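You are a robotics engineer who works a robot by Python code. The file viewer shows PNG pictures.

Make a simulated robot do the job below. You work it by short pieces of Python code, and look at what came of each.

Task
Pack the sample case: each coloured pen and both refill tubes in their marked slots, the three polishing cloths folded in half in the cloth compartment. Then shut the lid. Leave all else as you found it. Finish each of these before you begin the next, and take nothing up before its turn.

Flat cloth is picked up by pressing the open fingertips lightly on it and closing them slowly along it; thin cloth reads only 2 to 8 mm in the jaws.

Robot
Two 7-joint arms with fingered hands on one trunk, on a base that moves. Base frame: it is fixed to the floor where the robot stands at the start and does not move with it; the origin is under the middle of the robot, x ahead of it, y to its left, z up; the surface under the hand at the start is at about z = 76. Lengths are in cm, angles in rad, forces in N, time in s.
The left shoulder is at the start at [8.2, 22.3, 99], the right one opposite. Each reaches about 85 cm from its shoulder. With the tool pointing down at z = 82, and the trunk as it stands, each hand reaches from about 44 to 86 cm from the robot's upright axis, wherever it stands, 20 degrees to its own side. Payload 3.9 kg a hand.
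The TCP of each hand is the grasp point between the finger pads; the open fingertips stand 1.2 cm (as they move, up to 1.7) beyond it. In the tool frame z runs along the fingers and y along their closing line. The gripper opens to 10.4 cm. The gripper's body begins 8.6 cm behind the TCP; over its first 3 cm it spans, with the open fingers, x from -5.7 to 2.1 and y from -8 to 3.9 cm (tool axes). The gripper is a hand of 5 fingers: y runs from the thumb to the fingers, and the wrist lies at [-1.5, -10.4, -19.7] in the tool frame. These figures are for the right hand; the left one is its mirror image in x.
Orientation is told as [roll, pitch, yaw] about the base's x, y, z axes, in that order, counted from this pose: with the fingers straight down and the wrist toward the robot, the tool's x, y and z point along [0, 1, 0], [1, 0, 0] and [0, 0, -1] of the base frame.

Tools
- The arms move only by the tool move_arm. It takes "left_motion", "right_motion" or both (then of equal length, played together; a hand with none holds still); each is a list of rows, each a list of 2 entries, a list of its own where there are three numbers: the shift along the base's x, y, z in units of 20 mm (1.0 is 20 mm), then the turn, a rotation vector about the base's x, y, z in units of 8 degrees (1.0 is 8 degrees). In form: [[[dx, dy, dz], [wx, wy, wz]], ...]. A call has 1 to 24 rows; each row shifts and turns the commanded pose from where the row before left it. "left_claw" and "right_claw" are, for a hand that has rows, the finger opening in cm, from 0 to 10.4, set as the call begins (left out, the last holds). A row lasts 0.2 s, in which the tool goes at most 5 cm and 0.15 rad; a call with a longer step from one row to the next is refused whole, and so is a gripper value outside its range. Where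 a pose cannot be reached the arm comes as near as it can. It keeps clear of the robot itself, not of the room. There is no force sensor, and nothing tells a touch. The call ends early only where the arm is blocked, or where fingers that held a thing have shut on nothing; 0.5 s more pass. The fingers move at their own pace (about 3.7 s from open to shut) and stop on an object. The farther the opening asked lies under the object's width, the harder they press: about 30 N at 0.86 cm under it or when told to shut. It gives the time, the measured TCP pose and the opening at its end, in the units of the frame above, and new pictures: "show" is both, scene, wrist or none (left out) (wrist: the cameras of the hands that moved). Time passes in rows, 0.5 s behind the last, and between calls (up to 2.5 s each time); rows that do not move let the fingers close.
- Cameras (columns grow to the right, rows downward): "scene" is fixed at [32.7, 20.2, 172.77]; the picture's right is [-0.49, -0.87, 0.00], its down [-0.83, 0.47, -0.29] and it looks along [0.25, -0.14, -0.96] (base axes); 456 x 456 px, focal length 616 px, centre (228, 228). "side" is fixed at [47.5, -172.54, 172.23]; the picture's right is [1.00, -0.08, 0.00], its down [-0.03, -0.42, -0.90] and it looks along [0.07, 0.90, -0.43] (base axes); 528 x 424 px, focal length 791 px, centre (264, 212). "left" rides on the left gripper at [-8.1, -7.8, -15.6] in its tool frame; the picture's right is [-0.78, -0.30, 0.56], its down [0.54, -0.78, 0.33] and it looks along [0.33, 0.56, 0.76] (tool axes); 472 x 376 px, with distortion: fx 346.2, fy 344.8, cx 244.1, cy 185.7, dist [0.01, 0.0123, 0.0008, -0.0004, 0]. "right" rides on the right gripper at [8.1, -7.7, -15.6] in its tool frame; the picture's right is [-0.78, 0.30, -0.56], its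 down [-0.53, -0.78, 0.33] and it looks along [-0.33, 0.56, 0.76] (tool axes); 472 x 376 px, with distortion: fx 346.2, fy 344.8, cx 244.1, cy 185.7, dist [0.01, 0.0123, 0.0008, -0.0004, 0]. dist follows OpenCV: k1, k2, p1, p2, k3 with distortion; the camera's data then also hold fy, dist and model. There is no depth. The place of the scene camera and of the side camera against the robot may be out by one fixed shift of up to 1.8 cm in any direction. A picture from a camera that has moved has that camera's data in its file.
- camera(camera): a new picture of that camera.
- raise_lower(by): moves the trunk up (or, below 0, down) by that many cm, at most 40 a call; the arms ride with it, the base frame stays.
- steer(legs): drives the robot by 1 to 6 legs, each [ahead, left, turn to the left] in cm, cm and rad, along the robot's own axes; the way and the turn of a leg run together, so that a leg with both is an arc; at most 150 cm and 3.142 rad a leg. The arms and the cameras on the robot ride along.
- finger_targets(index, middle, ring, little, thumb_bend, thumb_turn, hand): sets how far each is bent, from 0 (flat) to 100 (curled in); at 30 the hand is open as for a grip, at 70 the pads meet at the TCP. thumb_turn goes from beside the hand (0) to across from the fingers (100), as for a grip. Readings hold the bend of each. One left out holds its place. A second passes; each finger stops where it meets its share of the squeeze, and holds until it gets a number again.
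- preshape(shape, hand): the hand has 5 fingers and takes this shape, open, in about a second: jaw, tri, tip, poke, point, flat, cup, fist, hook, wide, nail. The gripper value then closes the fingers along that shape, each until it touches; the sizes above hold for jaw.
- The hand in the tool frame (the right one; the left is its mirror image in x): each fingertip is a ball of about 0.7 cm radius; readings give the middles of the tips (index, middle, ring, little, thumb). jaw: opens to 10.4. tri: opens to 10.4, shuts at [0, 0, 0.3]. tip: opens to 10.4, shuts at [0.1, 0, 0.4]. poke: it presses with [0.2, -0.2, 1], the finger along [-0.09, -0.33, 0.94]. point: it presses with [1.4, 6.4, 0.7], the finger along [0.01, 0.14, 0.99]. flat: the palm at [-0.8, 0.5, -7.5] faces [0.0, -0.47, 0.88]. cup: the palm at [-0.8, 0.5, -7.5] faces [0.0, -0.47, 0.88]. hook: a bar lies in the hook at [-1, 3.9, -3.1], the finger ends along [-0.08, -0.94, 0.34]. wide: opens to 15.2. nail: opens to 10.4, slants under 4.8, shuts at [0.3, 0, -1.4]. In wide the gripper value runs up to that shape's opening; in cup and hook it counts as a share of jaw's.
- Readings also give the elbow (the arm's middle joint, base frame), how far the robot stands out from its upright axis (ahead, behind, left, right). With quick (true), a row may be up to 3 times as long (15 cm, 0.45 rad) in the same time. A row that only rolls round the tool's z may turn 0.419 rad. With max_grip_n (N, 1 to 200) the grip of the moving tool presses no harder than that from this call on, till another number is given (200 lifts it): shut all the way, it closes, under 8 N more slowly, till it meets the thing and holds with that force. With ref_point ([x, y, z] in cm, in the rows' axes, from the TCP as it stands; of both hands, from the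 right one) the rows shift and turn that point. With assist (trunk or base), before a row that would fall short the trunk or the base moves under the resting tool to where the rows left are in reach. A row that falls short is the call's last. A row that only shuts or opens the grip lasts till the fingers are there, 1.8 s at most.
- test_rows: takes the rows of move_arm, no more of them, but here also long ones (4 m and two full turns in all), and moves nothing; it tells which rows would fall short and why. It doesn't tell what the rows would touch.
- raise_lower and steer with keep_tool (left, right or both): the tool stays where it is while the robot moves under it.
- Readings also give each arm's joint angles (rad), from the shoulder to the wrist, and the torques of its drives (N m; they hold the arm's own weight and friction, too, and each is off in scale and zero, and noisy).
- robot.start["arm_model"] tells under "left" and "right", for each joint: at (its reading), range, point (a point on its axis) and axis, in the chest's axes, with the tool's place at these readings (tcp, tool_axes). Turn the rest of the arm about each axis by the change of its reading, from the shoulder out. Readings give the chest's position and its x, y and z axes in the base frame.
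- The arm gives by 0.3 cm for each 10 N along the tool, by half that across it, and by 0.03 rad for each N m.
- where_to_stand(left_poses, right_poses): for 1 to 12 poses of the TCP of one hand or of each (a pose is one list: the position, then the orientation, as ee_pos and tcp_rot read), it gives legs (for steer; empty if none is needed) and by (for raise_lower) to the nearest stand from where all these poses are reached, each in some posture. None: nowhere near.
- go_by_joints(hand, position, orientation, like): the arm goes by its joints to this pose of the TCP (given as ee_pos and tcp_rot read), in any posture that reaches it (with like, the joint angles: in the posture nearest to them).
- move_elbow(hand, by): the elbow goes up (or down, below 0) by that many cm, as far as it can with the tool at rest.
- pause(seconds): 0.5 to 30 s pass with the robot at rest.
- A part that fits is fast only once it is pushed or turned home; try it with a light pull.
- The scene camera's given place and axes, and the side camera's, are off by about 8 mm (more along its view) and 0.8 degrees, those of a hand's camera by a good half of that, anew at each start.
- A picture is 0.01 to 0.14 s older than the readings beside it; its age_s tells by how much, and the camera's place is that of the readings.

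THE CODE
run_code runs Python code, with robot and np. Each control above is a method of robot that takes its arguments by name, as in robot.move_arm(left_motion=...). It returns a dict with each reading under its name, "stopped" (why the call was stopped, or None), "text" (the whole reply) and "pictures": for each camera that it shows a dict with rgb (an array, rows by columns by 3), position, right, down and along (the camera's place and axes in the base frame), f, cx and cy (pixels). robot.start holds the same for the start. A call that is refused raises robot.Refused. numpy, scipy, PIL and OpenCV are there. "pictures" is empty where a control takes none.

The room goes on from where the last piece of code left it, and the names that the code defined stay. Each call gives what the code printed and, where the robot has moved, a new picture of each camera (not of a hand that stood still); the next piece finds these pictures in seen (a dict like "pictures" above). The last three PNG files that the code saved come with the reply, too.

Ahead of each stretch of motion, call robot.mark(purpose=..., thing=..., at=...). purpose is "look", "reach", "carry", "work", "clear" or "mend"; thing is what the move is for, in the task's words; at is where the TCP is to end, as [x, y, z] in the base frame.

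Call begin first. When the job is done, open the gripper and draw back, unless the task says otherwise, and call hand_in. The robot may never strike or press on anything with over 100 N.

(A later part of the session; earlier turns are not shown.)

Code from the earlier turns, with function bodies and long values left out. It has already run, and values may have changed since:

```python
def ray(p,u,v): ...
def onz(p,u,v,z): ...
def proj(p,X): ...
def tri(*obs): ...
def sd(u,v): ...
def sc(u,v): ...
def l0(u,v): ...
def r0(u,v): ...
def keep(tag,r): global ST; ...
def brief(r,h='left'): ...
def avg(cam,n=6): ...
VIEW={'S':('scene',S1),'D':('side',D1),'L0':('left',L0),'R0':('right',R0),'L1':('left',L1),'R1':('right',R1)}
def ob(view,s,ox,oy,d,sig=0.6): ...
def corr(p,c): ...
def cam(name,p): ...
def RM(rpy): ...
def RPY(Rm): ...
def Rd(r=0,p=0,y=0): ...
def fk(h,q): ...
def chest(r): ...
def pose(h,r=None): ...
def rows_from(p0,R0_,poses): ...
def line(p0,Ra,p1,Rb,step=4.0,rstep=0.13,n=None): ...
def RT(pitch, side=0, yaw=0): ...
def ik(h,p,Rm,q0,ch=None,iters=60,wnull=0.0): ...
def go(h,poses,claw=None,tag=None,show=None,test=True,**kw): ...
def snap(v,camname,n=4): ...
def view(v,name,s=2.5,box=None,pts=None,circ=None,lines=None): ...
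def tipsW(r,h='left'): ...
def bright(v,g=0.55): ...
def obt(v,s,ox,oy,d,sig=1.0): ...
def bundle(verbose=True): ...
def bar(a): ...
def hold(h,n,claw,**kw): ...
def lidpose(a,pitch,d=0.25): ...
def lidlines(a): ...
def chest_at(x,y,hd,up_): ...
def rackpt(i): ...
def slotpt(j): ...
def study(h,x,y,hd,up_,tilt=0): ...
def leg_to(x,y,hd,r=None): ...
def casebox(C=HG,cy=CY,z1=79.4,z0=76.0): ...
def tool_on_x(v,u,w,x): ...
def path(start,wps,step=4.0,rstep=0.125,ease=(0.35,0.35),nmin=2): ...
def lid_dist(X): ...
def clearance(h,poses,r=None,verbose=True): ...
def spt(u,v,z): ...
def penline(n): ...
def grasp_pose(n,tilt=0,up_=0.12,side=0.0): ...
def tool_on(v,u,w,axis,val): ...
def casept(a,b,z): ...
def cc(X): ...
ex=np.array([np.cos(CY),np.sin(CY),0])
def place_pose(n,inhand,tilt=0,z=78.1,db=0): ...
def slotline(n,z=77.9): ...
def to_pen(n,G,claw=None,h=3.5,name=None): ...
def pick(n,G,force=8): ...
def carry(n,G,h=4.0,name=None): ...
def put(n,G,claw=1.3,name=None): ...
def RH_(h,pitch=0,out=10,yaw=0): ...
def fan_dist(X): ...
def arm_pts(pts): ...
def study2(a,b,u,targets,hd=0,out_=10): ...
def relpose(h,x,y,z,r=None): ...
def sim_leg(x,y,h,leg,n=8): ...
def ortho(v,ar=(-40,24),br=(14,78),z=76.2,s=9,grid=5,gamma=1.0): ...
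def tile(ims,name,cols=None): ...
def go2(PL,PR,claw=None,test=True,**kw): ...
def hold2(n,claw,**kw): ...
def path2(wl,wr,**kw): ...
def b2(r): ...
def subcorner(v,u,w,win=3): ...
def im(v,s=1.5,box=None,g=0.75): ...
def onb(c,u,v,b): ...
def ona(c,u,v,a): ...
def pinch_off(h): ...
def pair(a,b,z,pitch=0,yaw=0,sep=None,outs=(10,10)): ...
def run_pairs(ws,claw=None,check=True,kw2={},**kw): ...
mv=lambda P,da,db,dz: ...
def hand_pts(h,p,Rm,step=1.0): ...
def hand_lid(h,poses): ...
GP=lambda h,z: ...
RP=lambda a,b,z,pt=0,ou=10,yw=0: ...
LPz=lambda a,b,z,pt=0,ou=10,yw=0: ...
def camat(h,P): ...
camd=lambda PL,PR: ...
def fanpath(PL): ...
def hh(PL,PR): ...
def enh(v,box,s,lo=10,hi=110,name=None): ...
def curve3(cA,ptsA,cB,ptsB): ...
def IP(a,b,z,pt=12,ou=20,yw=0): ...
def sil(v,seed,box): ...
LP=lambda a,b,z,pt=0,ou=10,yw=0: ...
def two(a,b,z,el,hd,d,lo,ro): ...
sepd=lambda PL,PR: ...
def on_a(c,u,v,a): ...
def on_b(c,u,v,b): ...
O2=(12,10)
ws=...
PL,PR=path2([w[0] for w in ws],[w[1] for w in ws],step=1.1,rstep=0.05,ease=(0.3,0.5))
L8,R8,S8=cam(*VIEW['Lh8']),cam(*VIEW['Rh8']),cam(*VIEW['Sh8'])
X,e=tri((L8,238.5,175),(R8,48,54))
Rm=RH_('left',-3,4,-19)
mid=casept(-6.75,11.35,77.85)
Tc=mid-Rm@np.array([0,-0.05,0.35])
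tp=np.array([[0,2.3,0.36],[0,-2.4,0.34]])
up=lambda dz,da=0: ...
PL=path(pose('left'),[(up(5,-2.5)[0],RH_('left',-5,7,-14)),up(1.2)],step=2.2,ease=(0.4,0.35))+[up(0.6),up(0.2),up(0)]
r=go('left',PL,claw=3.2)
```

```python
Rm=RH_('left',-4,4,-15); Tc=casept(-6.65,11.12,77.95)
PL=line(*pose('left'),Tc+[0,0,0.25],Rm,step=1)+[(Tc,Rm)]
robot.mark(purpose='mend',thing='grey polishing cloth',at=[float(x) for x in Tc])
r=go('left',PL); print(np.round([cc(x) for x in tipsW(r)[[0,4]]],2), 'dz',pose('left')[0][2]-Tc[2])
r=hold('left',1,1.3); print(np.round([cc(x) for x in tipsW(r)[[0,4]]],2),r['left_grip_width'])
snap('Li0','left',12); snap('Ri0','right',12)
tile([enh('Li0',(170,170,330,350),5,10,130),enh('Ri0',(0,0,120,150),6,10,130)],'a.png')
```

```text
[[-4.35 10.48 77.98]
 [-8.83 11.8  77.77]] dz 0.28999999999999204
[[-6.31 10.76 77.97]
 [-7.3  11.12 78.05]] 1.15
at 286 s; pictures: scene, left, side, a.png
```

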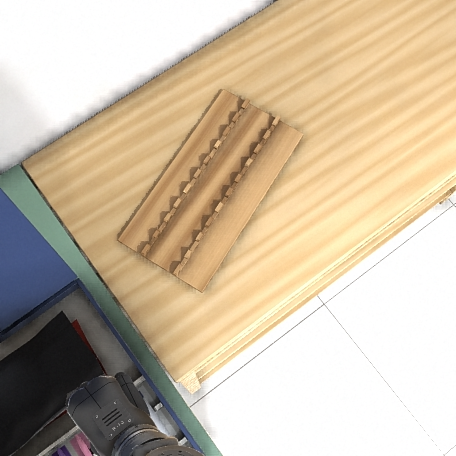

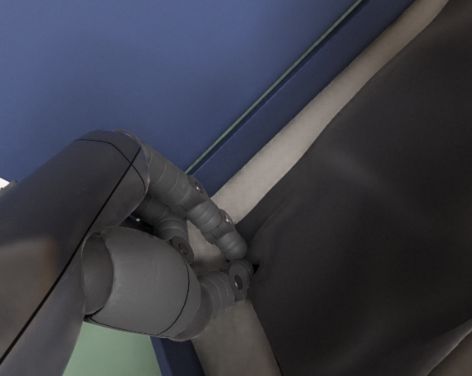

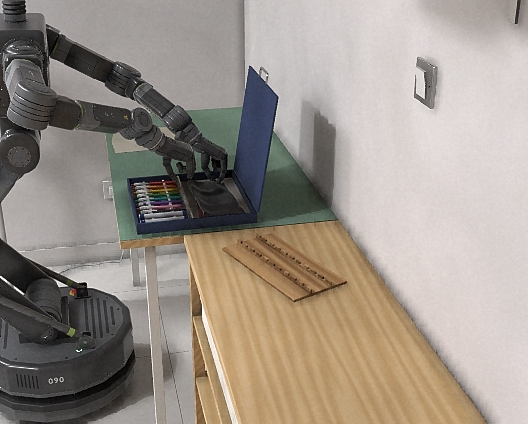

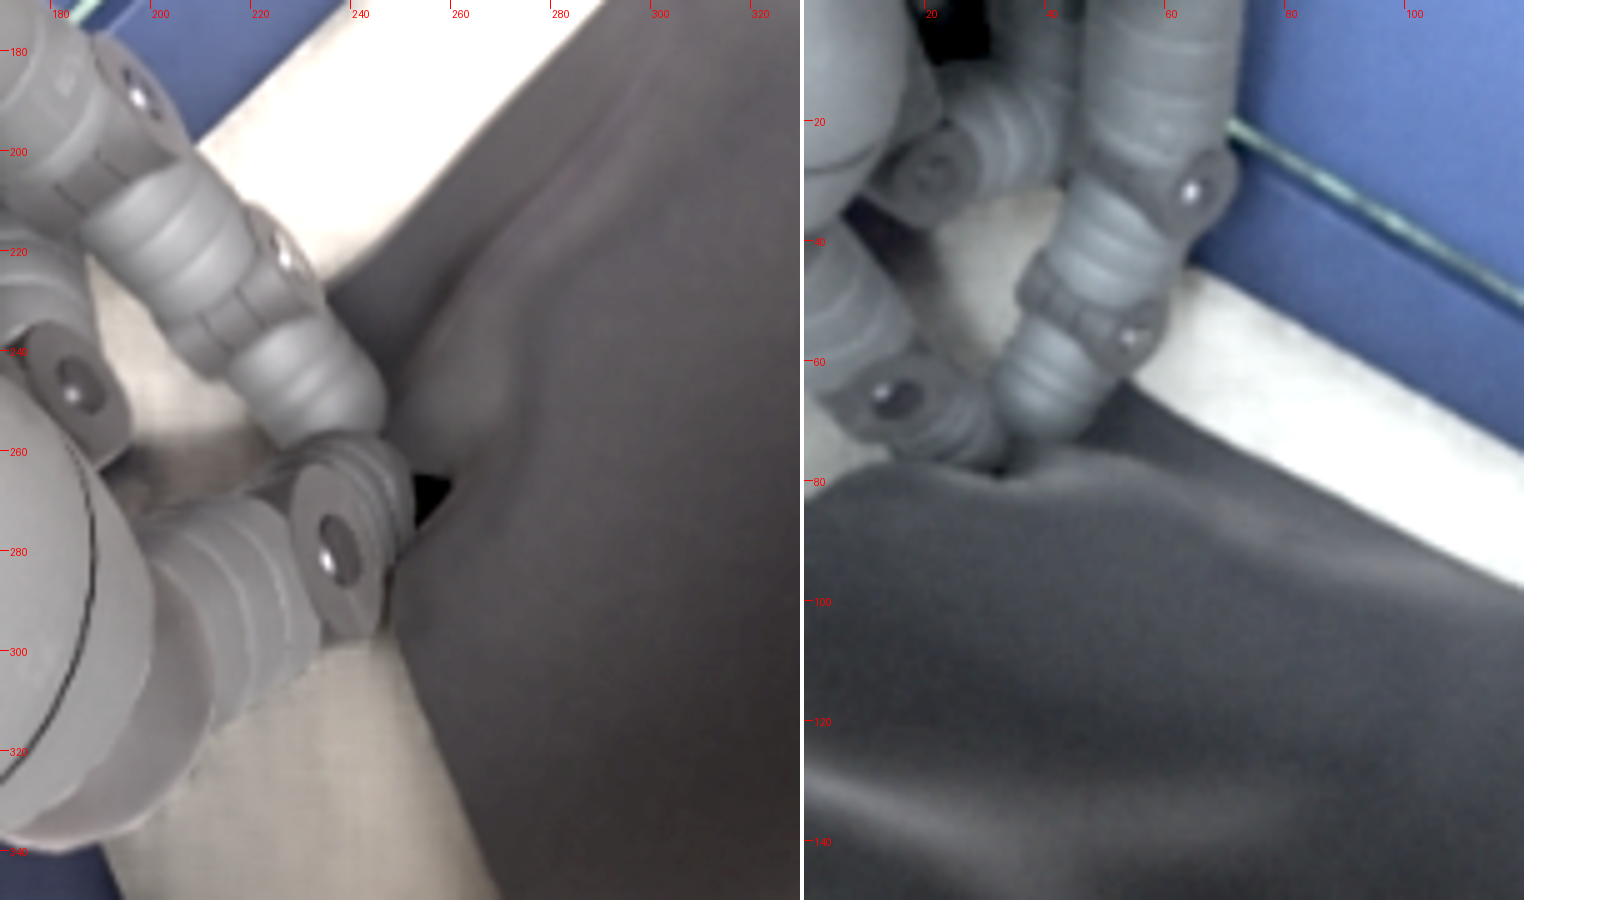

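```python
P0=pose('left')
PL=[mv(P0,0,0,0.15),mv(P0,0,0,0.4),mv(P0,0,0.1,0.7),mv(P0,0,0.3,1.1),mv(P0,-0.1,0.5,1.7)]
PL+=path(PL[-1],[LPz(-10,12.5,84.5,-5,7,-9),LPz(-17,13,89,-6,12,0)],step=2.2,ease=(0.45,0.4))
robot.mark(purpose='clear',thing='grey polishing cloth',at=[float(x) for x in PL[-1][0]])
r=go('left',PL,claw=5.0); b2(r)
snap('Li1','left',16); snap('Ri1','right',16); snap('Si1','side',16); snap('Di1','scene',8)
tile([enh('Li1',(215,30,472,310),3.5,10,130),enh('Ri1',(0,20,290,290),3.5,10,130)],'a.png')
tile([ortho('Li1',(-22,3),(-19,19),77.5,s=18,gamma=0.6),ortho('Ri1',(-22,3),(-19,19),77.5,s=18,gamma=0.6)],'b.png')
enh('Si1',(170,160,270,230),12,10,160,'c.png')
```

```text
left [-17.    13.08  88.82] [-0.204, -0.105, 0.154] w 5.11 tips [0.02, 3.19, 0.45] [0.02, -3.36, 0.22] elbow [-30.49  48.96 103.9 ]
right [-19.77  -9.31  88.72] [0.173, -0.105, 0.154] w 2.87 tips [0.01, 1.97, 0.28] [0.06, -2.1, 0.31] elbow [-56.3  -28.58 118.  ]
t 289.3 fan 13.5 chest z 118.98
at 289 s; pictures: scene, left, side, b.png, c.png
```

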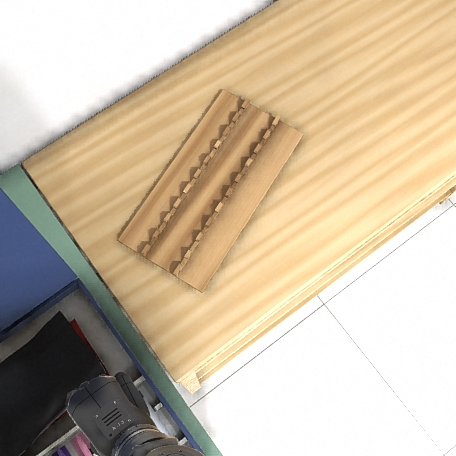

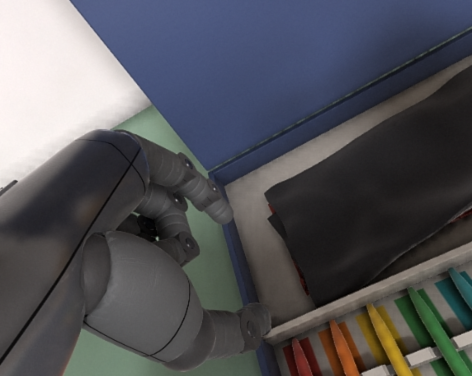

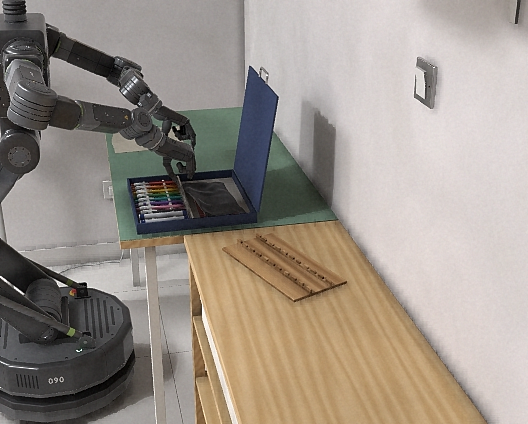

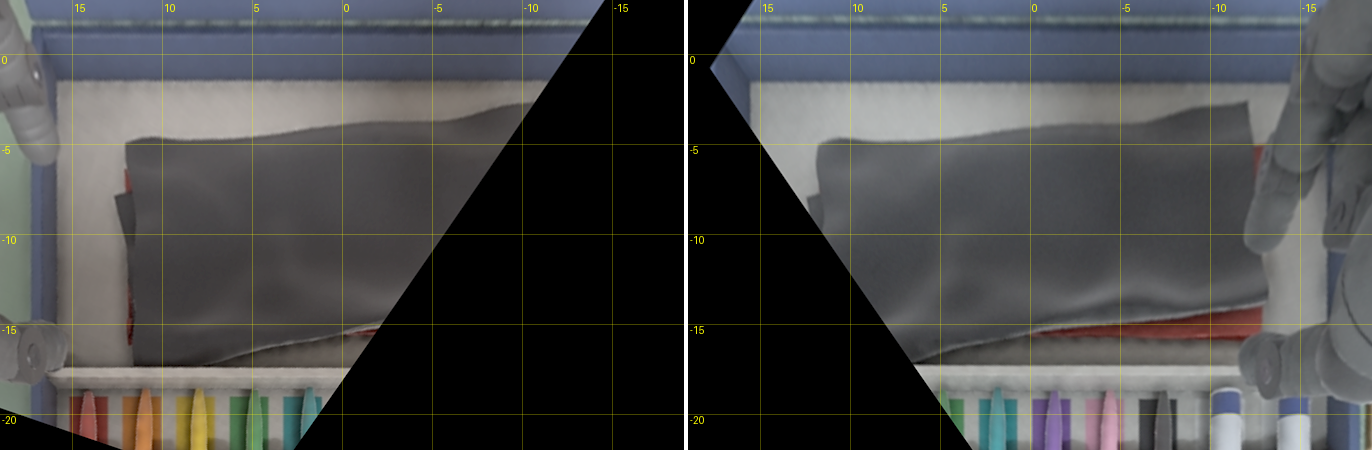

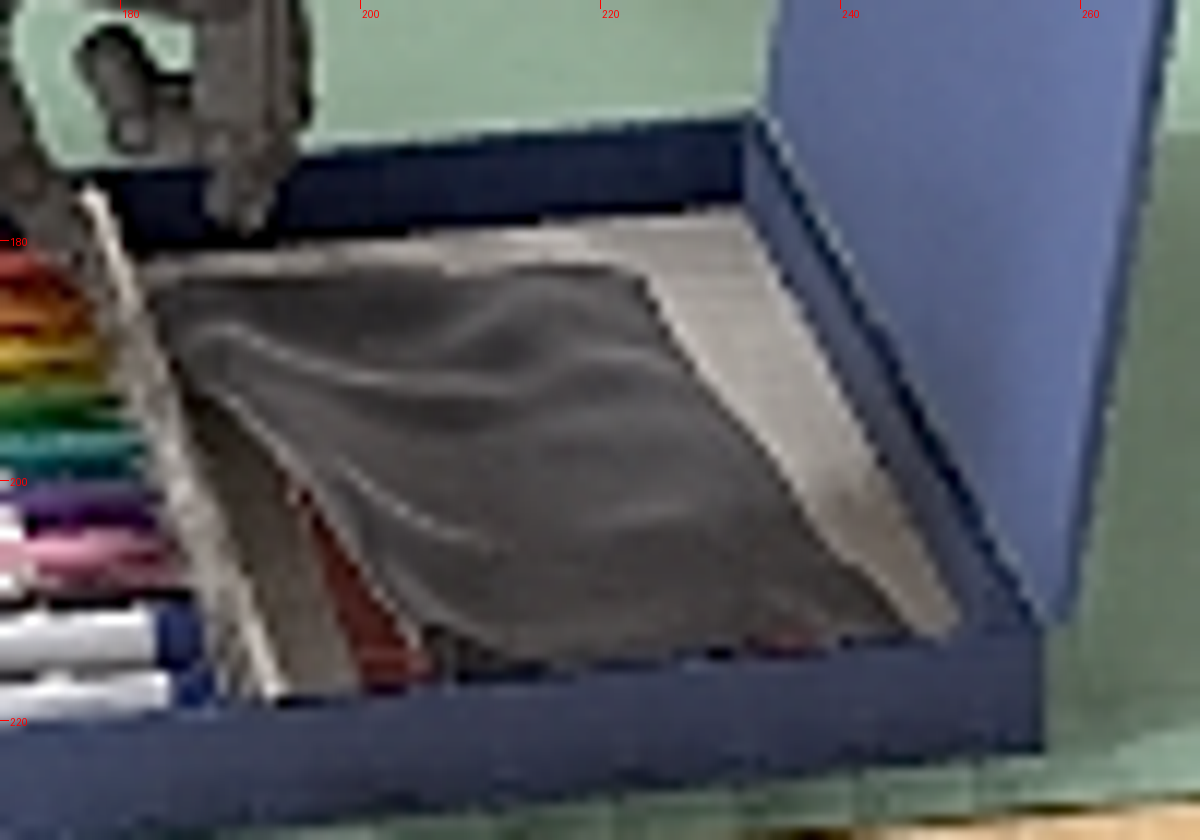

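```python
Li,Ri=cam(*VIEW['Li1']),cam(*VIEW['Ri1'])
def orth2(v,ar,br,z,s=60):
    cn,p=VIEW[v]; q=dict(p); q['rgb']=(np.clip((p['rgb'].astype(float)-10)/130,0,1)**0.8*255).astype(np.uint8); VIEW['tmp']=(cn,q); return ortho('tmp',ar,br,z,s=s,grid=1)
tile([orth2('Li1',(-14,-2),(6,15),77.1),orth2('Ri1',(-14,-2),(6,15),77.1)],'a.png')
Th=np.array([0.02,-2.75,0.3]); Ix=np.array([0.02,2.65,0.42])
def PIN(yaw,dz=0,ix=Ix,lean=-4,pt=0): 
    Rm=RH_('left',pt,lean,yaw); return (casept(-5.45,8.0,77.62+dz)-Rm@ix,Rm)
for yw in (-50,-62,-74):
    P=PIN(yw); print(yw,cc(P[0]+P[1]@Th),hand_lid('left',[P]),hh([P],[pose('right')]))
```

```text
-50 [-8.93 12.13 77.74] [2.] [15.2]
-62 [-7.99 12.76 77.74] [1.4] [17.5]
-74 [-6.95 13.19 77.74] [0.9] [17.9]
at 289 s; pictures: a.png
```

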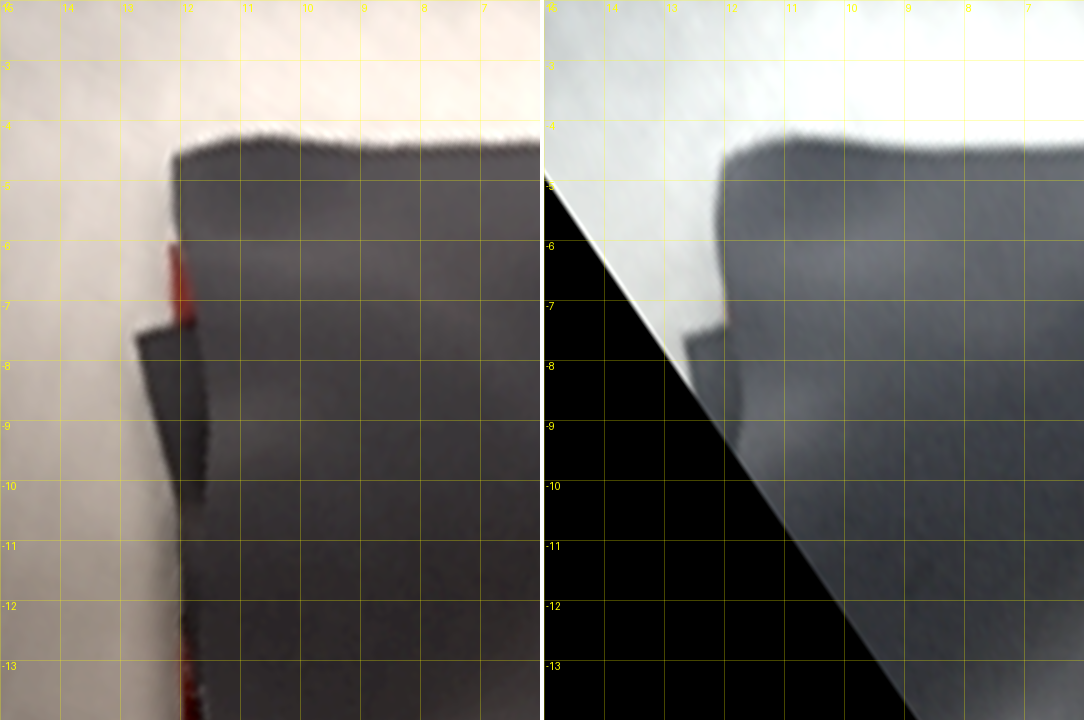

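```python
Ix=np.array([0.02,2.65,0.42]); Th=np.array([0.02,-2.75,0.3])
def PIN(yaw,dz=0,ix=Ix,lean=-6,pt=0): 
    Rm=RH_('left',pt,lean,yaw); return (casept(-5.2,7.8,77.62+dz)-Rm@ix,Rm)
for yw in (-55,-77): P=PIN(yw); print(yw,cc(P[0]+P[1]@Th),hand_lid('left',[P]))
P1=PIN(-55,4); PL=path(pose('left'),[(P1[0]-2*ex,RH_('left',-1,-3,-45)),PIN(-55,1.2)],step=2.2,rstep=0.11,ease=(0.4,0.35))+[PIN(-55,z) for z in (0.6,0.25)]
print(len(PL),hand_lid('left',PL),hh(PL,[pose('right')]*len(PL))); clearance('left',PL)
robot.mark(purpose='mend',thing='grey polishing cloth',at=[float(x) for x in PIN(-55)[0]])
r=go('left',PL,claw=3.9); b2(r); print(np.round([cc(x) for x in tipsW(r)[[0,4]]],2), 'dz',pose('left')[0][2]-PL[-1][0][2])
snap('Li2','left',12); snap('Ri2','right',12)
tile([enh('Li2',(170,170,330,360),5,10,130),enh('Ri2',(0,0,120,150),6,10,130)],'a.png')
```

```text
-55 [-8.31 12.22 77.74] [1.6]
-77 [-6.43 13.06 77.74] [0.8]
13 [13.5 12.5 11.5 10.4  9.2  7.8  6.4  5.   3.6  2.5  1.8  1.7  1.7] [6.9, 6.8, 7.0, 7.4, 8.0, 8.8, 9.9, 11.2, 12.6, 14.2, 15.2, 15.5, 15.7]
rows 13 min arm-lid 1.6 at 12 tcp-lid 6.8 lowest arm z 90.0 ik err 0.01
left [-6.76  9.86 78.25] [0.096, 0.004, -0.805] w 3.67 tips [-0.1, 2.58, 0.44] [0.03, -2.71, 0.4] elbow [-30.25  42.14 106.  ]
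right [-19.74  -9.31  88.71] [0.173, -0.105, 0.154] w 2.87 tips [0.01, 1.97, 0.28] [0.06, -2.1, 0.31] elbow [-56.3  -28.58 118.  ]
t 292.2 fan 13.5 chest z 119.04
[[-5.32  7.72 77.79]
 [-8.25 12.12 77.87]] dz -0.03560862678932608
at 292 s; pictures: scene, left, side, a.png
```

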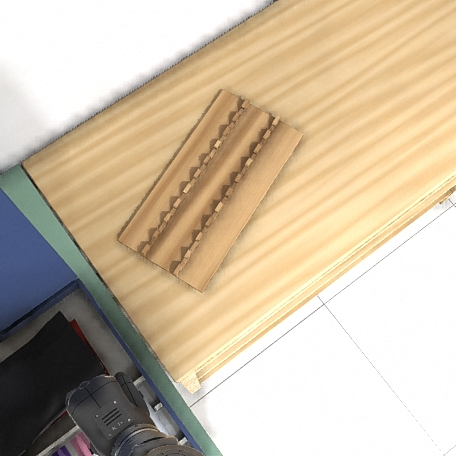

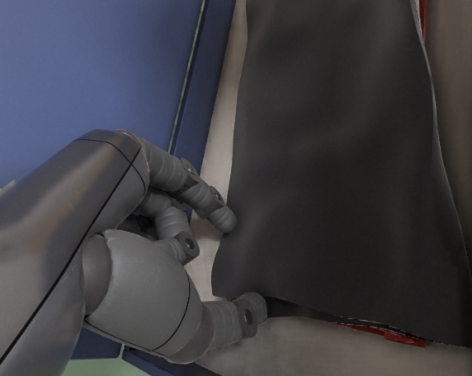

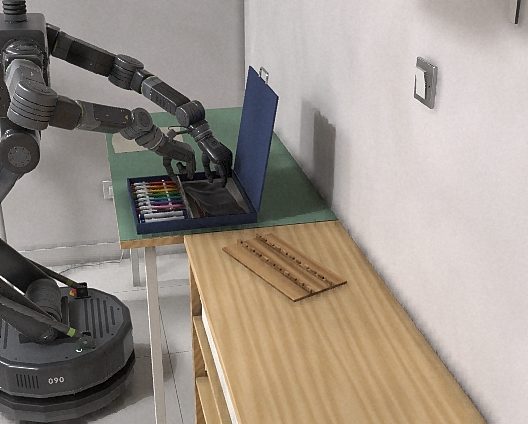

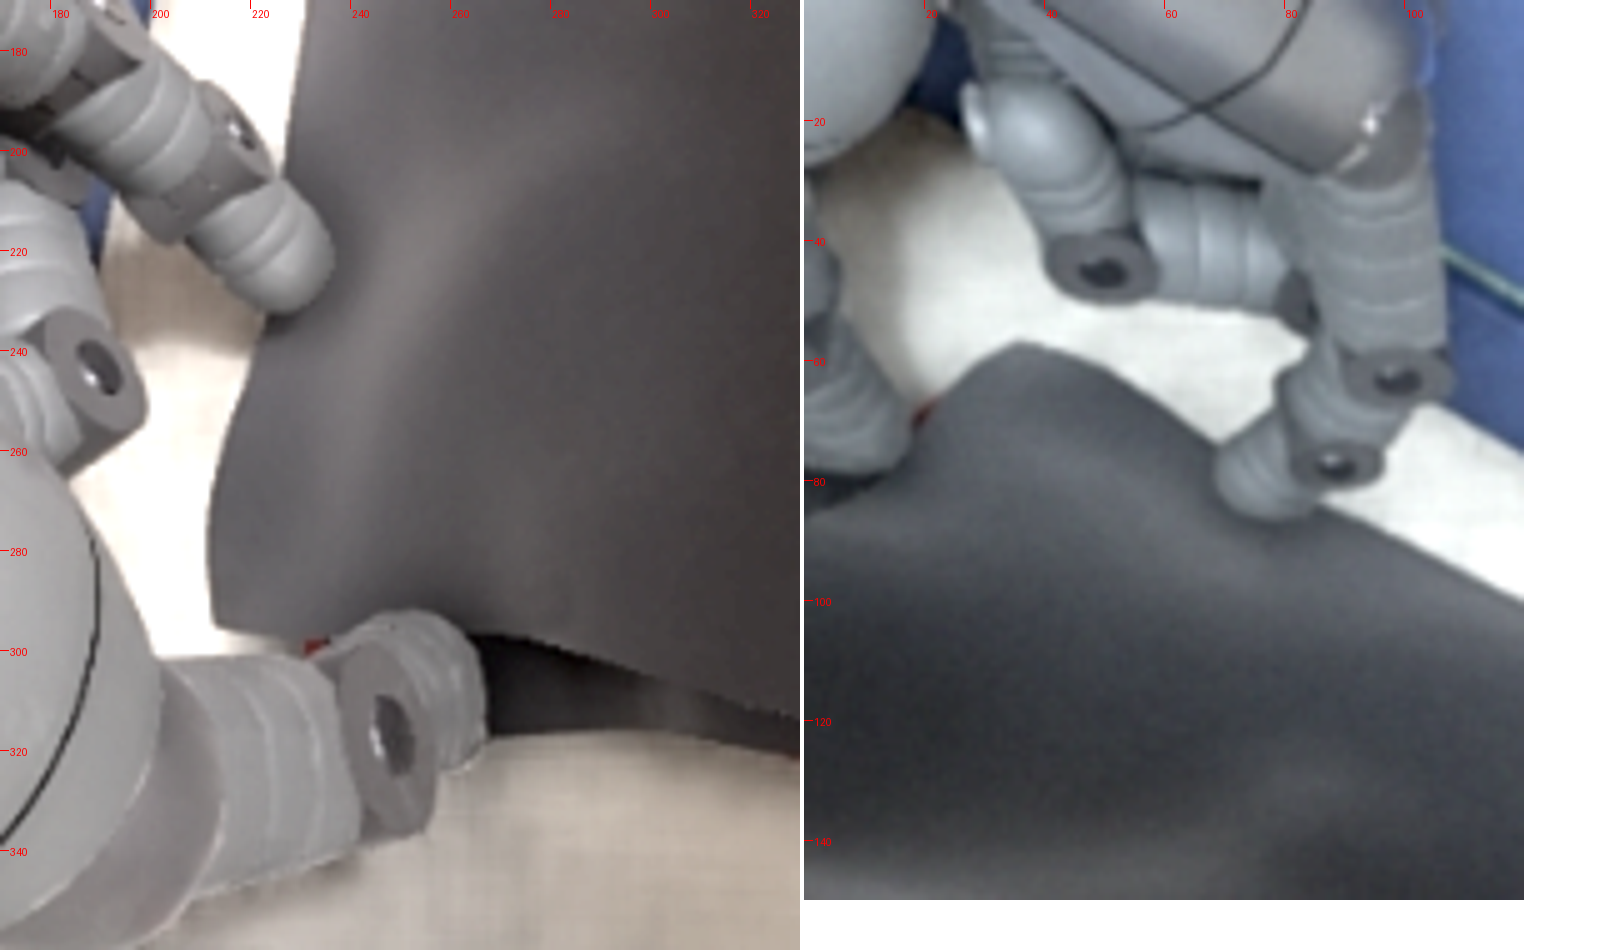

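```python
robot.mark(purpose='mend',thing='grey polishing cloth',at=[float(x) for x in PIN(-76,-0.25)[0]])
r=go('left',[PIN(-55,0),PIN(-55,-0.25)]); dz=pose('left')[0][2]-PIN(-55,-0.25)[0][2]; print(np.round([cc(x) for x in tipsW(r)[[0,4]]],2),'dz',dz,r['left_fingertips'][0],r['left_fingertips'][4])
if dz>0.08:
    PL=[PIN(y,-0.25,lean=-6-2*k/7) for k,y in enumerate(np.linspace(-55,-76,8)[1:],1)]; print(hand_lid('left',PL))
    r=go('left',PL); print(np.round([cc(x) for x in tipsW(r)[[0,4]]],2),'dz',pose('left')[0][2]-PL[-1][0][2])
snap('Li3','left',12); snap('Ri3','right',12)
tile([enh('Li3',(170,170,400,376),4,10,130),enh('Ri3',(0,0,120,150),6,10,130)],'a.png')
```

```text
[[-5.29  7.68 77.72]
 [-8.22 12.09 77.72]] dz 0.3543913732106745 [-0.1, 2.58, 0.44] [0.03, -2.71, 0.4]
[1.5 1.4 1.3 1.2 1.1 1.  1. ]
[[-5.33  7.98 77.8 ]
 [-6.27 12.17 77.87]] dz 0.2868708731477341
at 295 s; pictures: scene, left, side, a.png
```

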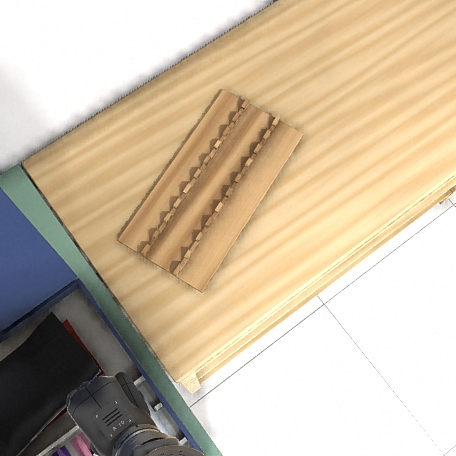

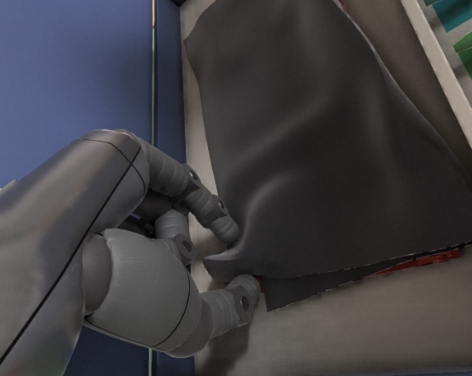

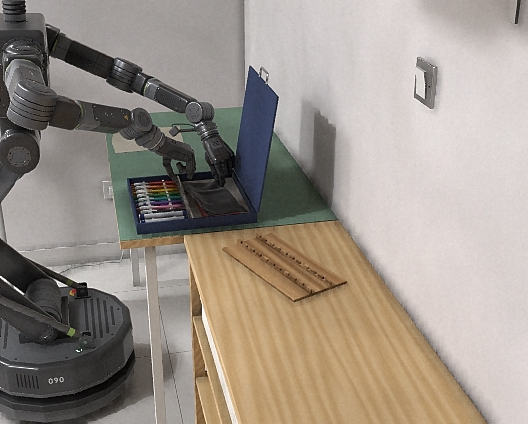

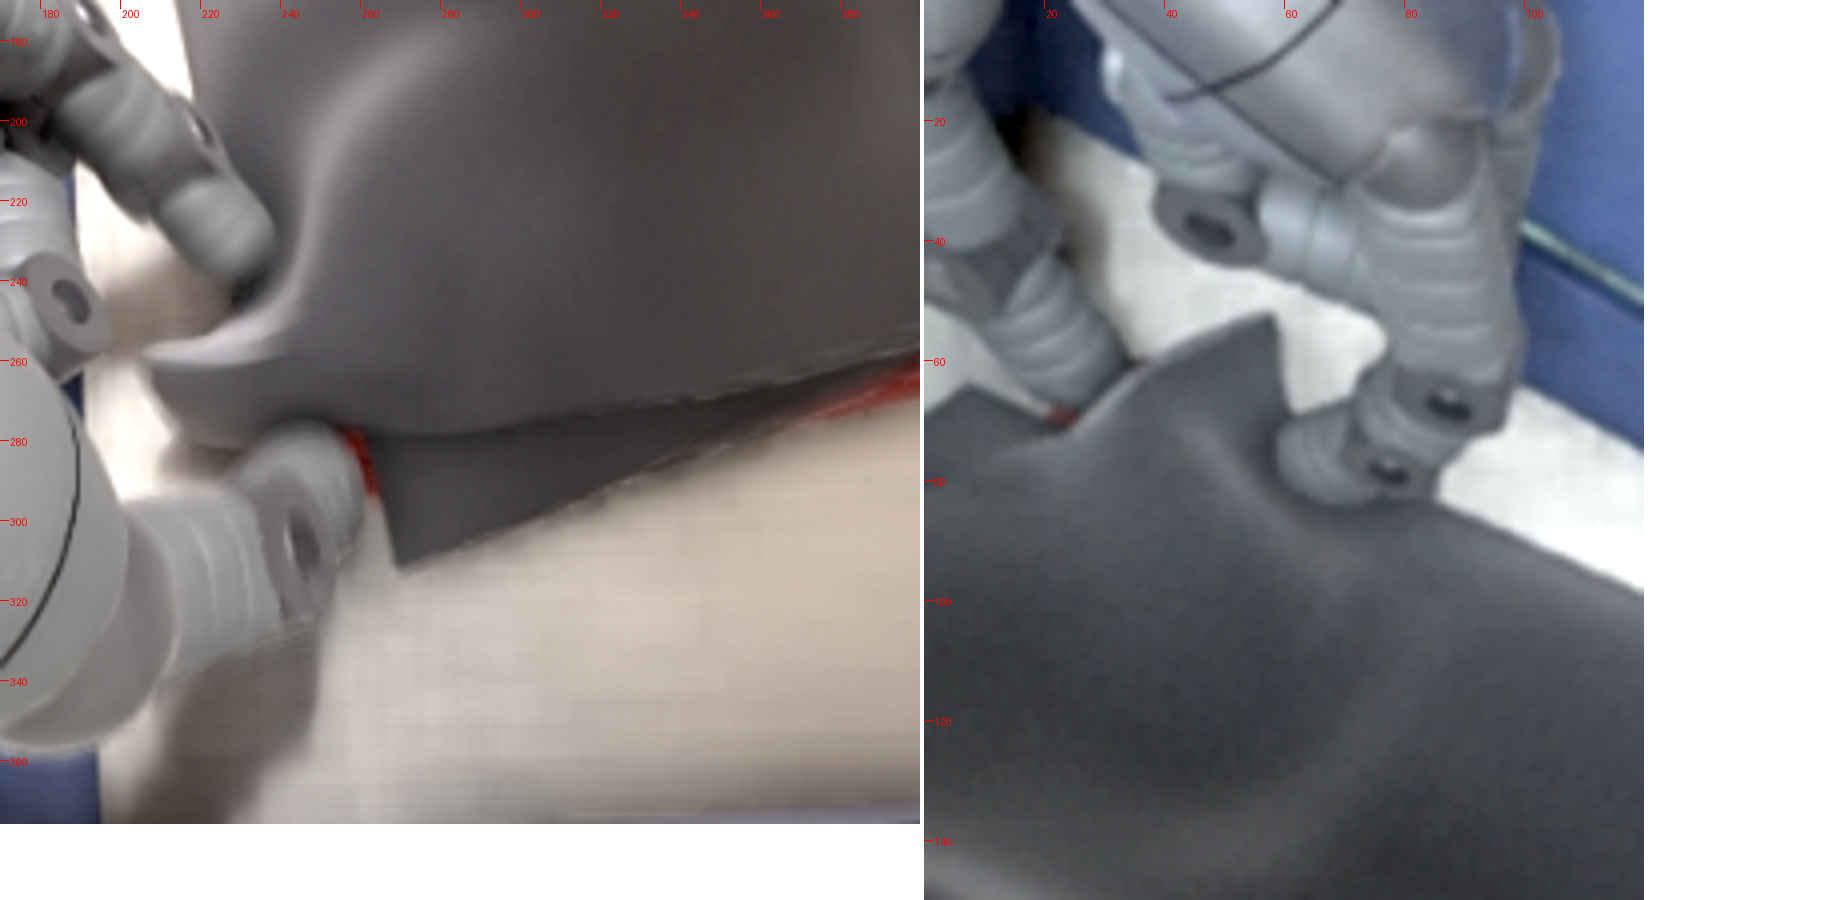

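```python
IXL=np.array([0,2.3,0.4]); IXR=np.array([0,2.1,0.35])
def IL(a,b,z,pt=9,ou=8,yw=-28): Rm=RH_('left',pt,ou,yw); return (casept(a,b,z)-Rm@IXL,Rm)
def IR(a,b,z,pt=9,ou=10,yw=25): Rm=RH_('right',pt,ou,yw); return (casept(a,b,z)-Rm@IXR,Rm)
for P in (IL(-8.2,12.4,77.6),IL(-5.7,12.3,77.6)): print('L',hand_lid('left',[P]),hh([P],[IR(-5,0.5,77.6)]),cc(P[0]+P[1]@np.array([0,-2.4,0.35])))
P=IR(-5,0.5,77.6); print('R',hand_lid('right',[P]),cc(P[0]+P[1]@np.array([0,-2.2,0.35])))
P0=pose('left')
wl=[mv(P0,0,0,1.2),(mv(P0,-1,0.7,3.3)[0],RH_('left',2,-3,-62)),IL(-8.6,12.4,80.3)]
wr=[RP(-18,-8.5,88,-4,10,3),IR(-9.5,-2.5,84,5,10,17),IR(-5.6,0.3,80.3)]
PL,PR=path2(wl,wr,step=1.6,rstep=0.09)
print(len(PL),hh(PL,PR),hand_lid('left',PL).min(),hand_lid('right',PR).min())
robot.mark(purpose='mend',thing='grey polishing cloth',at=[float(x) for x in IL(-8.2,12.4,77.6)[0]])
r=keep('m2',robot.move_arm(left_motion=rows_from(*pose('left'),PL),right_motion=rows_from(*pose('right'),PR),left_claw=3.2)); print(r['stopped']); b2(r)
snap('Li4','left',16); snap('Ri4','right',16)
tile([im('Li4',1.7,None,0.55),im('Ri4',1.7,None,0.55)],'b.png')
tile([orth2('Li4',(-18,-1),(-4,16),77.1,40),orth2('Ri4',(-18,-1),(-4,16),77.1,40)],'a.png')
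```

```text
L [3.5] [3.7] [-12.29  14.58  78.38]
L [1.] [2.9] [-9.79 14.48 78.38]
R [0.2] [-8.85 -1.29 78.27]
13 [16.7, 15.7, 14.6, 13.4, 11.7, 10.0, 8.3, 6.8, 5.6, 4.7, 4.1, 3.8, 3.8] 1.1 1.2
None
left [-10.65  13.83  80.41] [-0.148, 0.173, -0.339] w 3.29 tips [-0.01, 2.3, 0.39] [0.03, -2.43, 0.36] elbow [-28.93  47.3  107.5 ]
right [-7.34 -0.56 80.91] [0.176, 0.155, 0.592] w 2.87 tips [0.01, 1.97, 0.28] [0.06, -2.1, 0.31] elbow [-37.06 -19.45 114.6 ]
t 298.1 fan 13.5 chest z 118.99
at 298 s; pictures: scene, right, left, side, b.png, a.png
```

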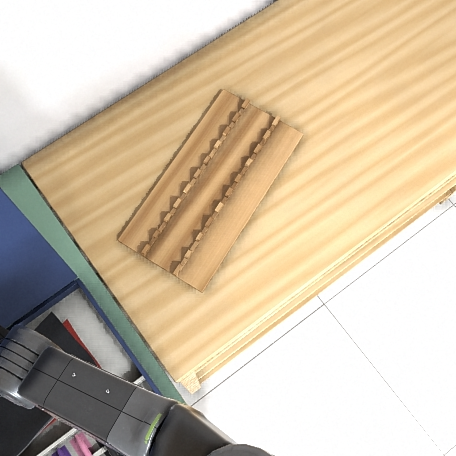

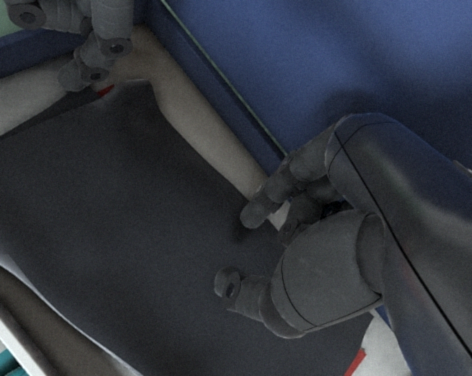

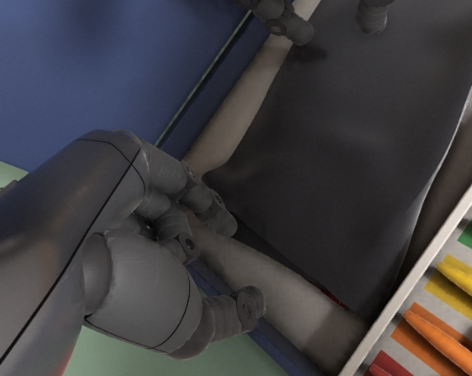

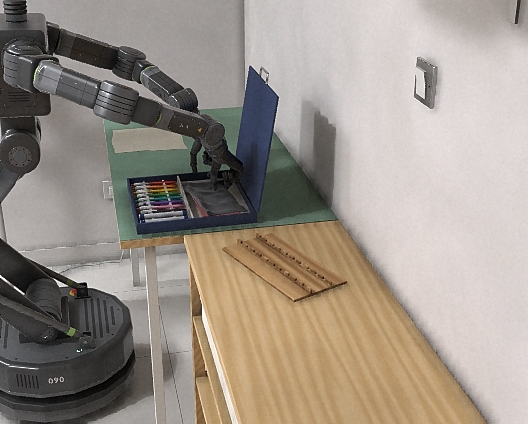

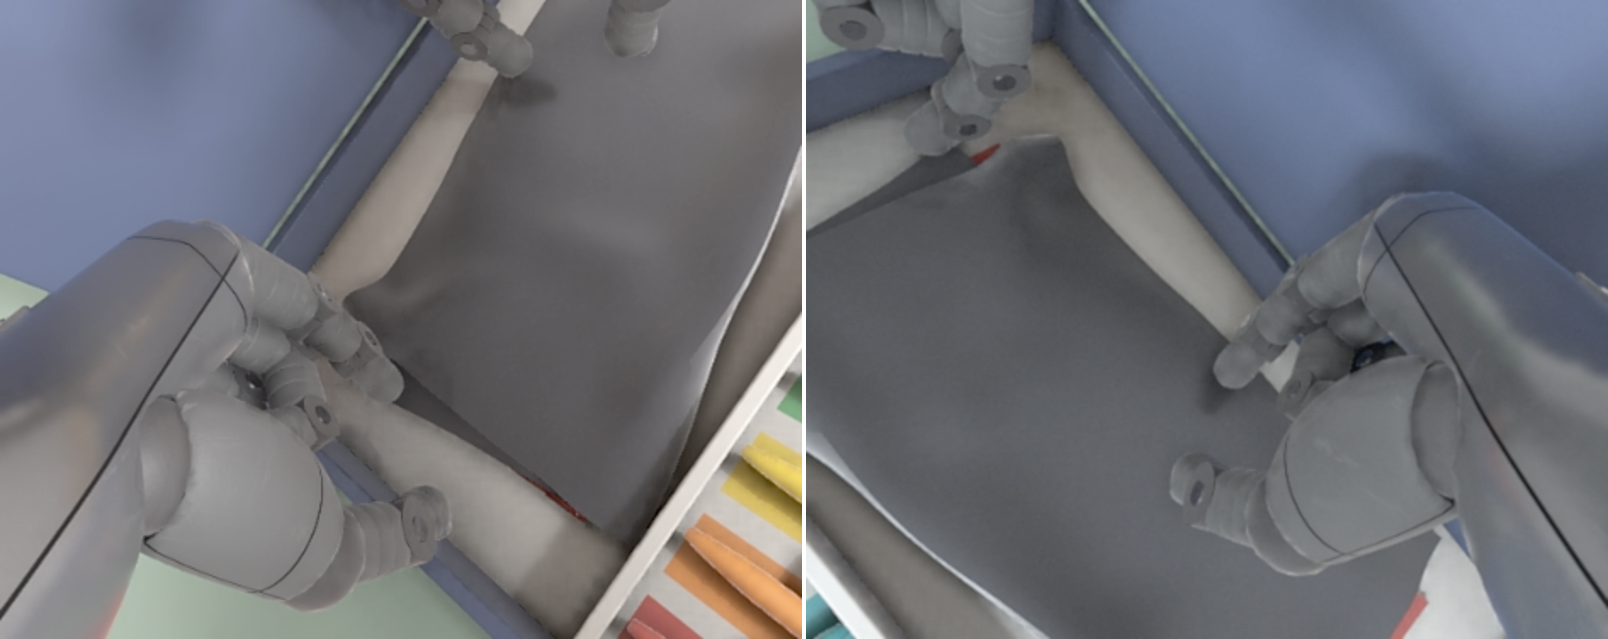

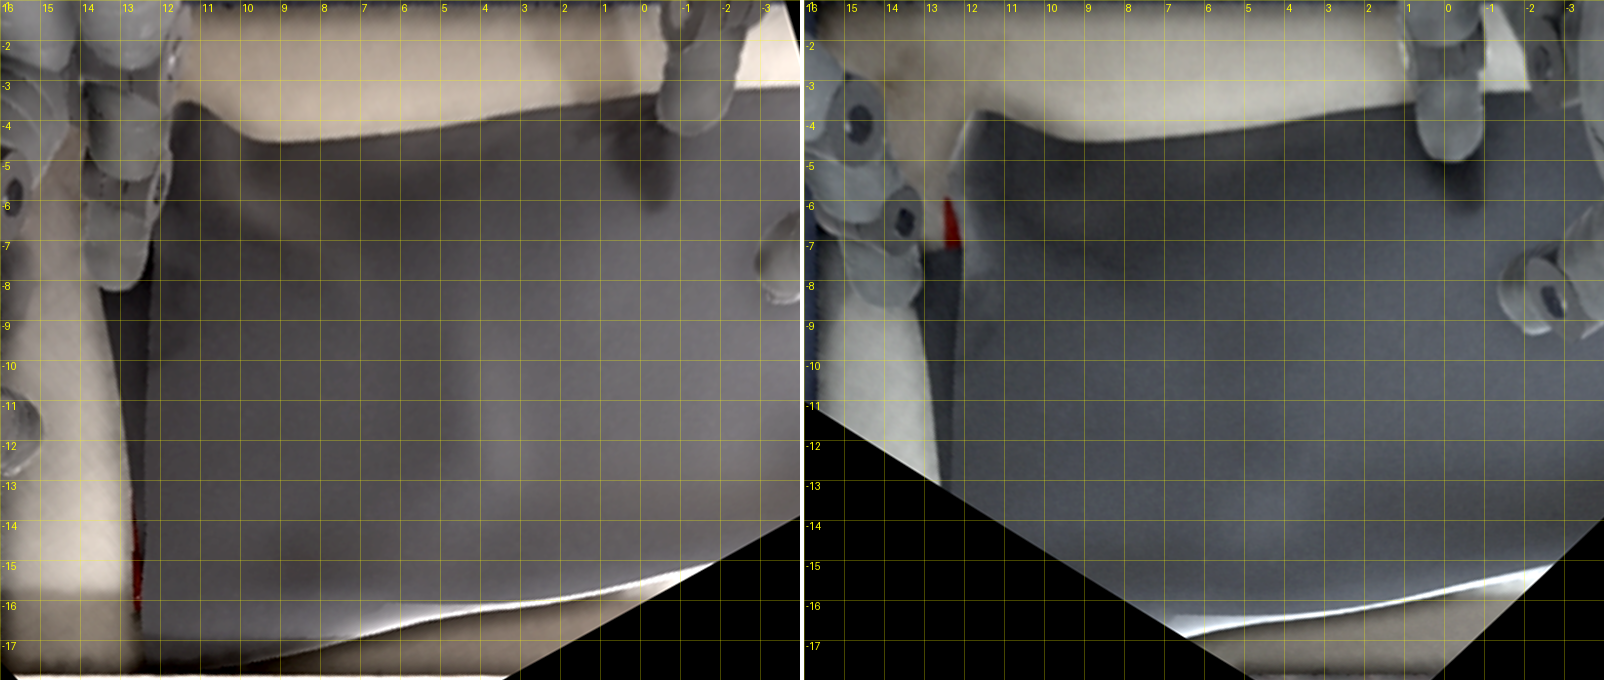

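```python
THR=np.array([0,-0.6,0.27])
def TR(a,b,z,pt=-13,ou=20,yw=10): Rm=RH_('right',pt,ou,yw); return (casept(a,b,z)-Rm@THR,Rm)
IL2=lambda a,b,z,pt=8,yw=-20:IL(a,b,z,pt,8,yw)
wl=[IL2(-8.2,12.95,78.8),IL2(-8.2,12.95,77.55)]; wr=[TR(-4.6,0.3,79.2),TR(-4.35,0.3,77.75)]
PL,PR=path2(wl,wr,step=1.0,rstep=0.06,ease=(0.5,0.2),nmin=9)
print(len(PL),hh(PL,PR),hand_lid('left',PL).min(),hand_lid('right',PR),cc(PL[-1][0]+PL[-1][1]@np.array([0,-2.4,0.35])))
DL=[IL2(a,12.95-0.1*k/7,77.55,8-3*k/7) for k,a in enumerate(np.linspace(-8.2,-5.3,8)[1:],1)]
print(hand_lid('left',DL),hh(DL,[PR[-1]]*7),cc(DL[-1][0]+DL[-1][1]@np.array([0,-2.4,0.35])))
```

```text
12 [4.1, 4.1, 4.1, 4.1, 4.0, 4.0, 3.9, 4.0, 4.1, 4.3, 4.4, 4.4] 4.2 [ 1.2  1.3  1.4  1.5  1.5  1.4  1.2  0.9  0.5  0.  -0.2 -0.3] [-12.56  14.55  78.25]
[4.  3.6 3.3 2.9 2.6 2.3 1.9] [4.4, 4.4, 4.4, 4.4, 4.4, 4.4, 4.4] [-9.69 14.46 78.01]
at 298 s; pictures: none, as the robot has not moved
```

```python
def hand_lid_closed(h,poses):
    sx=1 if h=='right' else -1; o=[]
    for x in (-4.6,-1.7,1.2):
        for (y,z,rad) in [(2.6,-8.5,1.2),(0,-10.5,1.5),(-2.5,-12.5,1.6),(2.0,-4.8,0.9)]: o.append(([x*sx,y,z],rad))
    o+=[([0,0.6,0.4],0.7),([0,1.9,-1],0.7),([0,3.3,-3.3],0.8),([-1.5*sx,-10.4,-19.7],6.3),([8.1*sx,-7.8,-15.6],2.8)]
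    X=np.array([a for a,_ in o]); rad=np.array([b for _,b in o])
    return np.round([(lid_dist(p+X@Rm.T)-rad-0.3).min() for p,Rm in poses],1)
IL2=lambda a,b,z,pt=8,yw=-14:IL(a,b,z,pt,8,yw)
wl=[IL2(-8.2,12.95,78.8),IL2(-8.2,12.95,77.55)]; wr=[TR(-4.7,0.3,79.2,-15),TR(-4.45,0.3,77.75,-16)]
PL,PR=path2(wl,wr,step=1.0,rstep=0.06,ease=(0.5,0.2),nmin=9)
print(len(PL),min(hh(PL,PR)),hand_lid_closed('right',PR))
assert hand_lid_closed('right',PR).min()>0.3 and min(hh(PL,PR))>2.5
robot.mark(purpose='mend',thing='grey polishing cloth',at=[float(x) for x in IL2(-5.3,12.85,77.55)[0]])
r=keep('m2',robot.move_arm(left_motion=rows_from(*pose('left'),PL),right_motion=rows_from(*pose('right'),PR),right_claw=0)); print(r['stopped'])
for h,Q in (('left',PL),('right',PR)): print(h,np.round([cc(x) for x in tipsW(r,h)[[0,4]]],2).tolist(),'dz',pose(h)[0][2]-Q[-1][0][2])
snap('Li5','left',12); snap('Ri5','right',12)
tile([im('Li5',1.7,None,0.55),im('Ri5',1.7,None,0.55)],'b.png')
```

```text
12 3.1 [1.2 1.3 1.4 1.5 1.6 1.7 1.8 1.6 1.3 1.  0.8 0.7]
None
left [[-8.16, 12.97, 77.79], [-12.62, 14.13, 78.39]] dz 0.14764952860420522
right [[-3.46, 0.7, 78.15], [-4.37, 0.26, 77.97]] dz 0.16072914548409756
at 301 s; pictures: scene, right, left, side, b.png
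```

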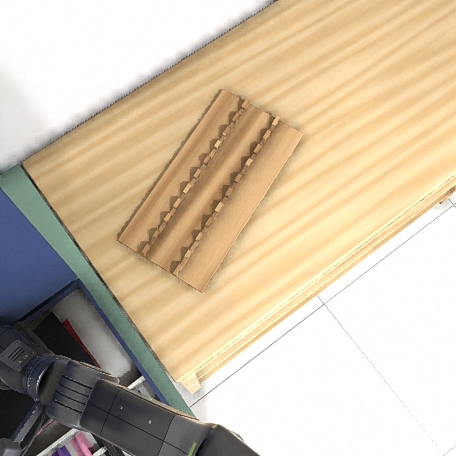

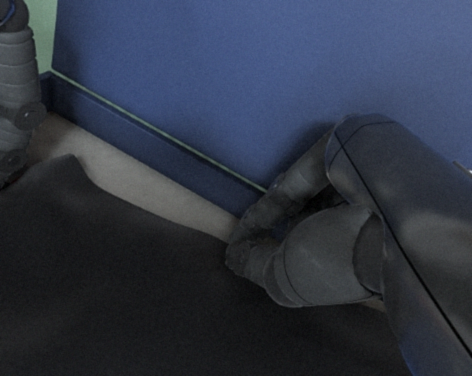

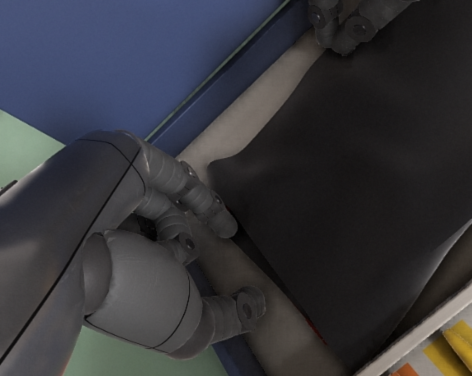

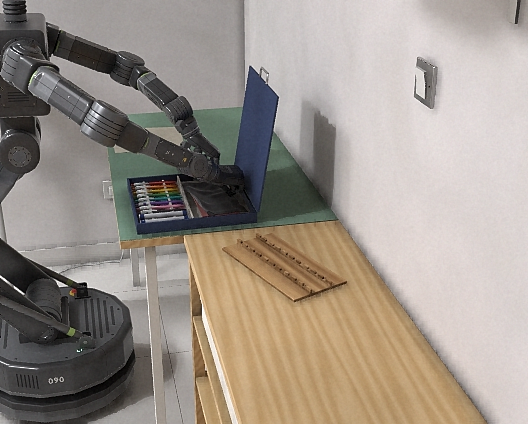

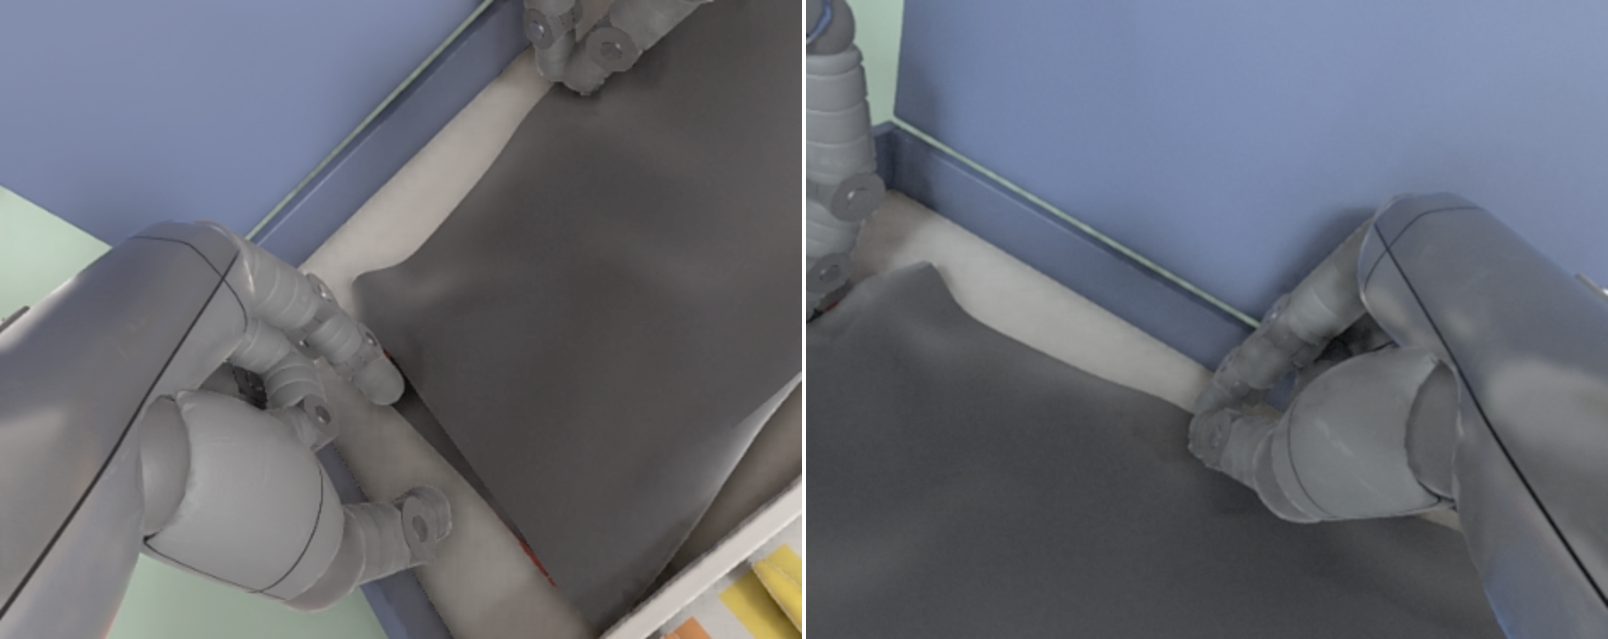

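```python
DL=[IL2(a,12.95-0.1*k/7,77.55,8-1*k/7) for k,a in enumerate(np.linspace(-8.2,-5.3,8)[1:],1)]
r=go('left',DL); print(np.round([cc(x) for x in tipsW(r)[[0,4]]],2).tolist(),'dz',pose('left')[0][2]-DL[-1][0][2])
snap('Li6','left',12); snap('Ri6','right',12)
tile([im('Li6',1.7,None,0.55),im('Ri6',1.7,None,0.55)],'b.png')
tile([orth2('Li6',(-18,-1),(-4,16),77.1,40),orth2('Ri6',(-18,-1),(-4,16),77.1,40)],'a.png')
```

```text
[[-5.44, 12.73, 77.78], [-9.91, 13.95, 78.35]] dz 0.19654580587906878
at 303 s; pictures: scene, left, side, b.png, a.png
```

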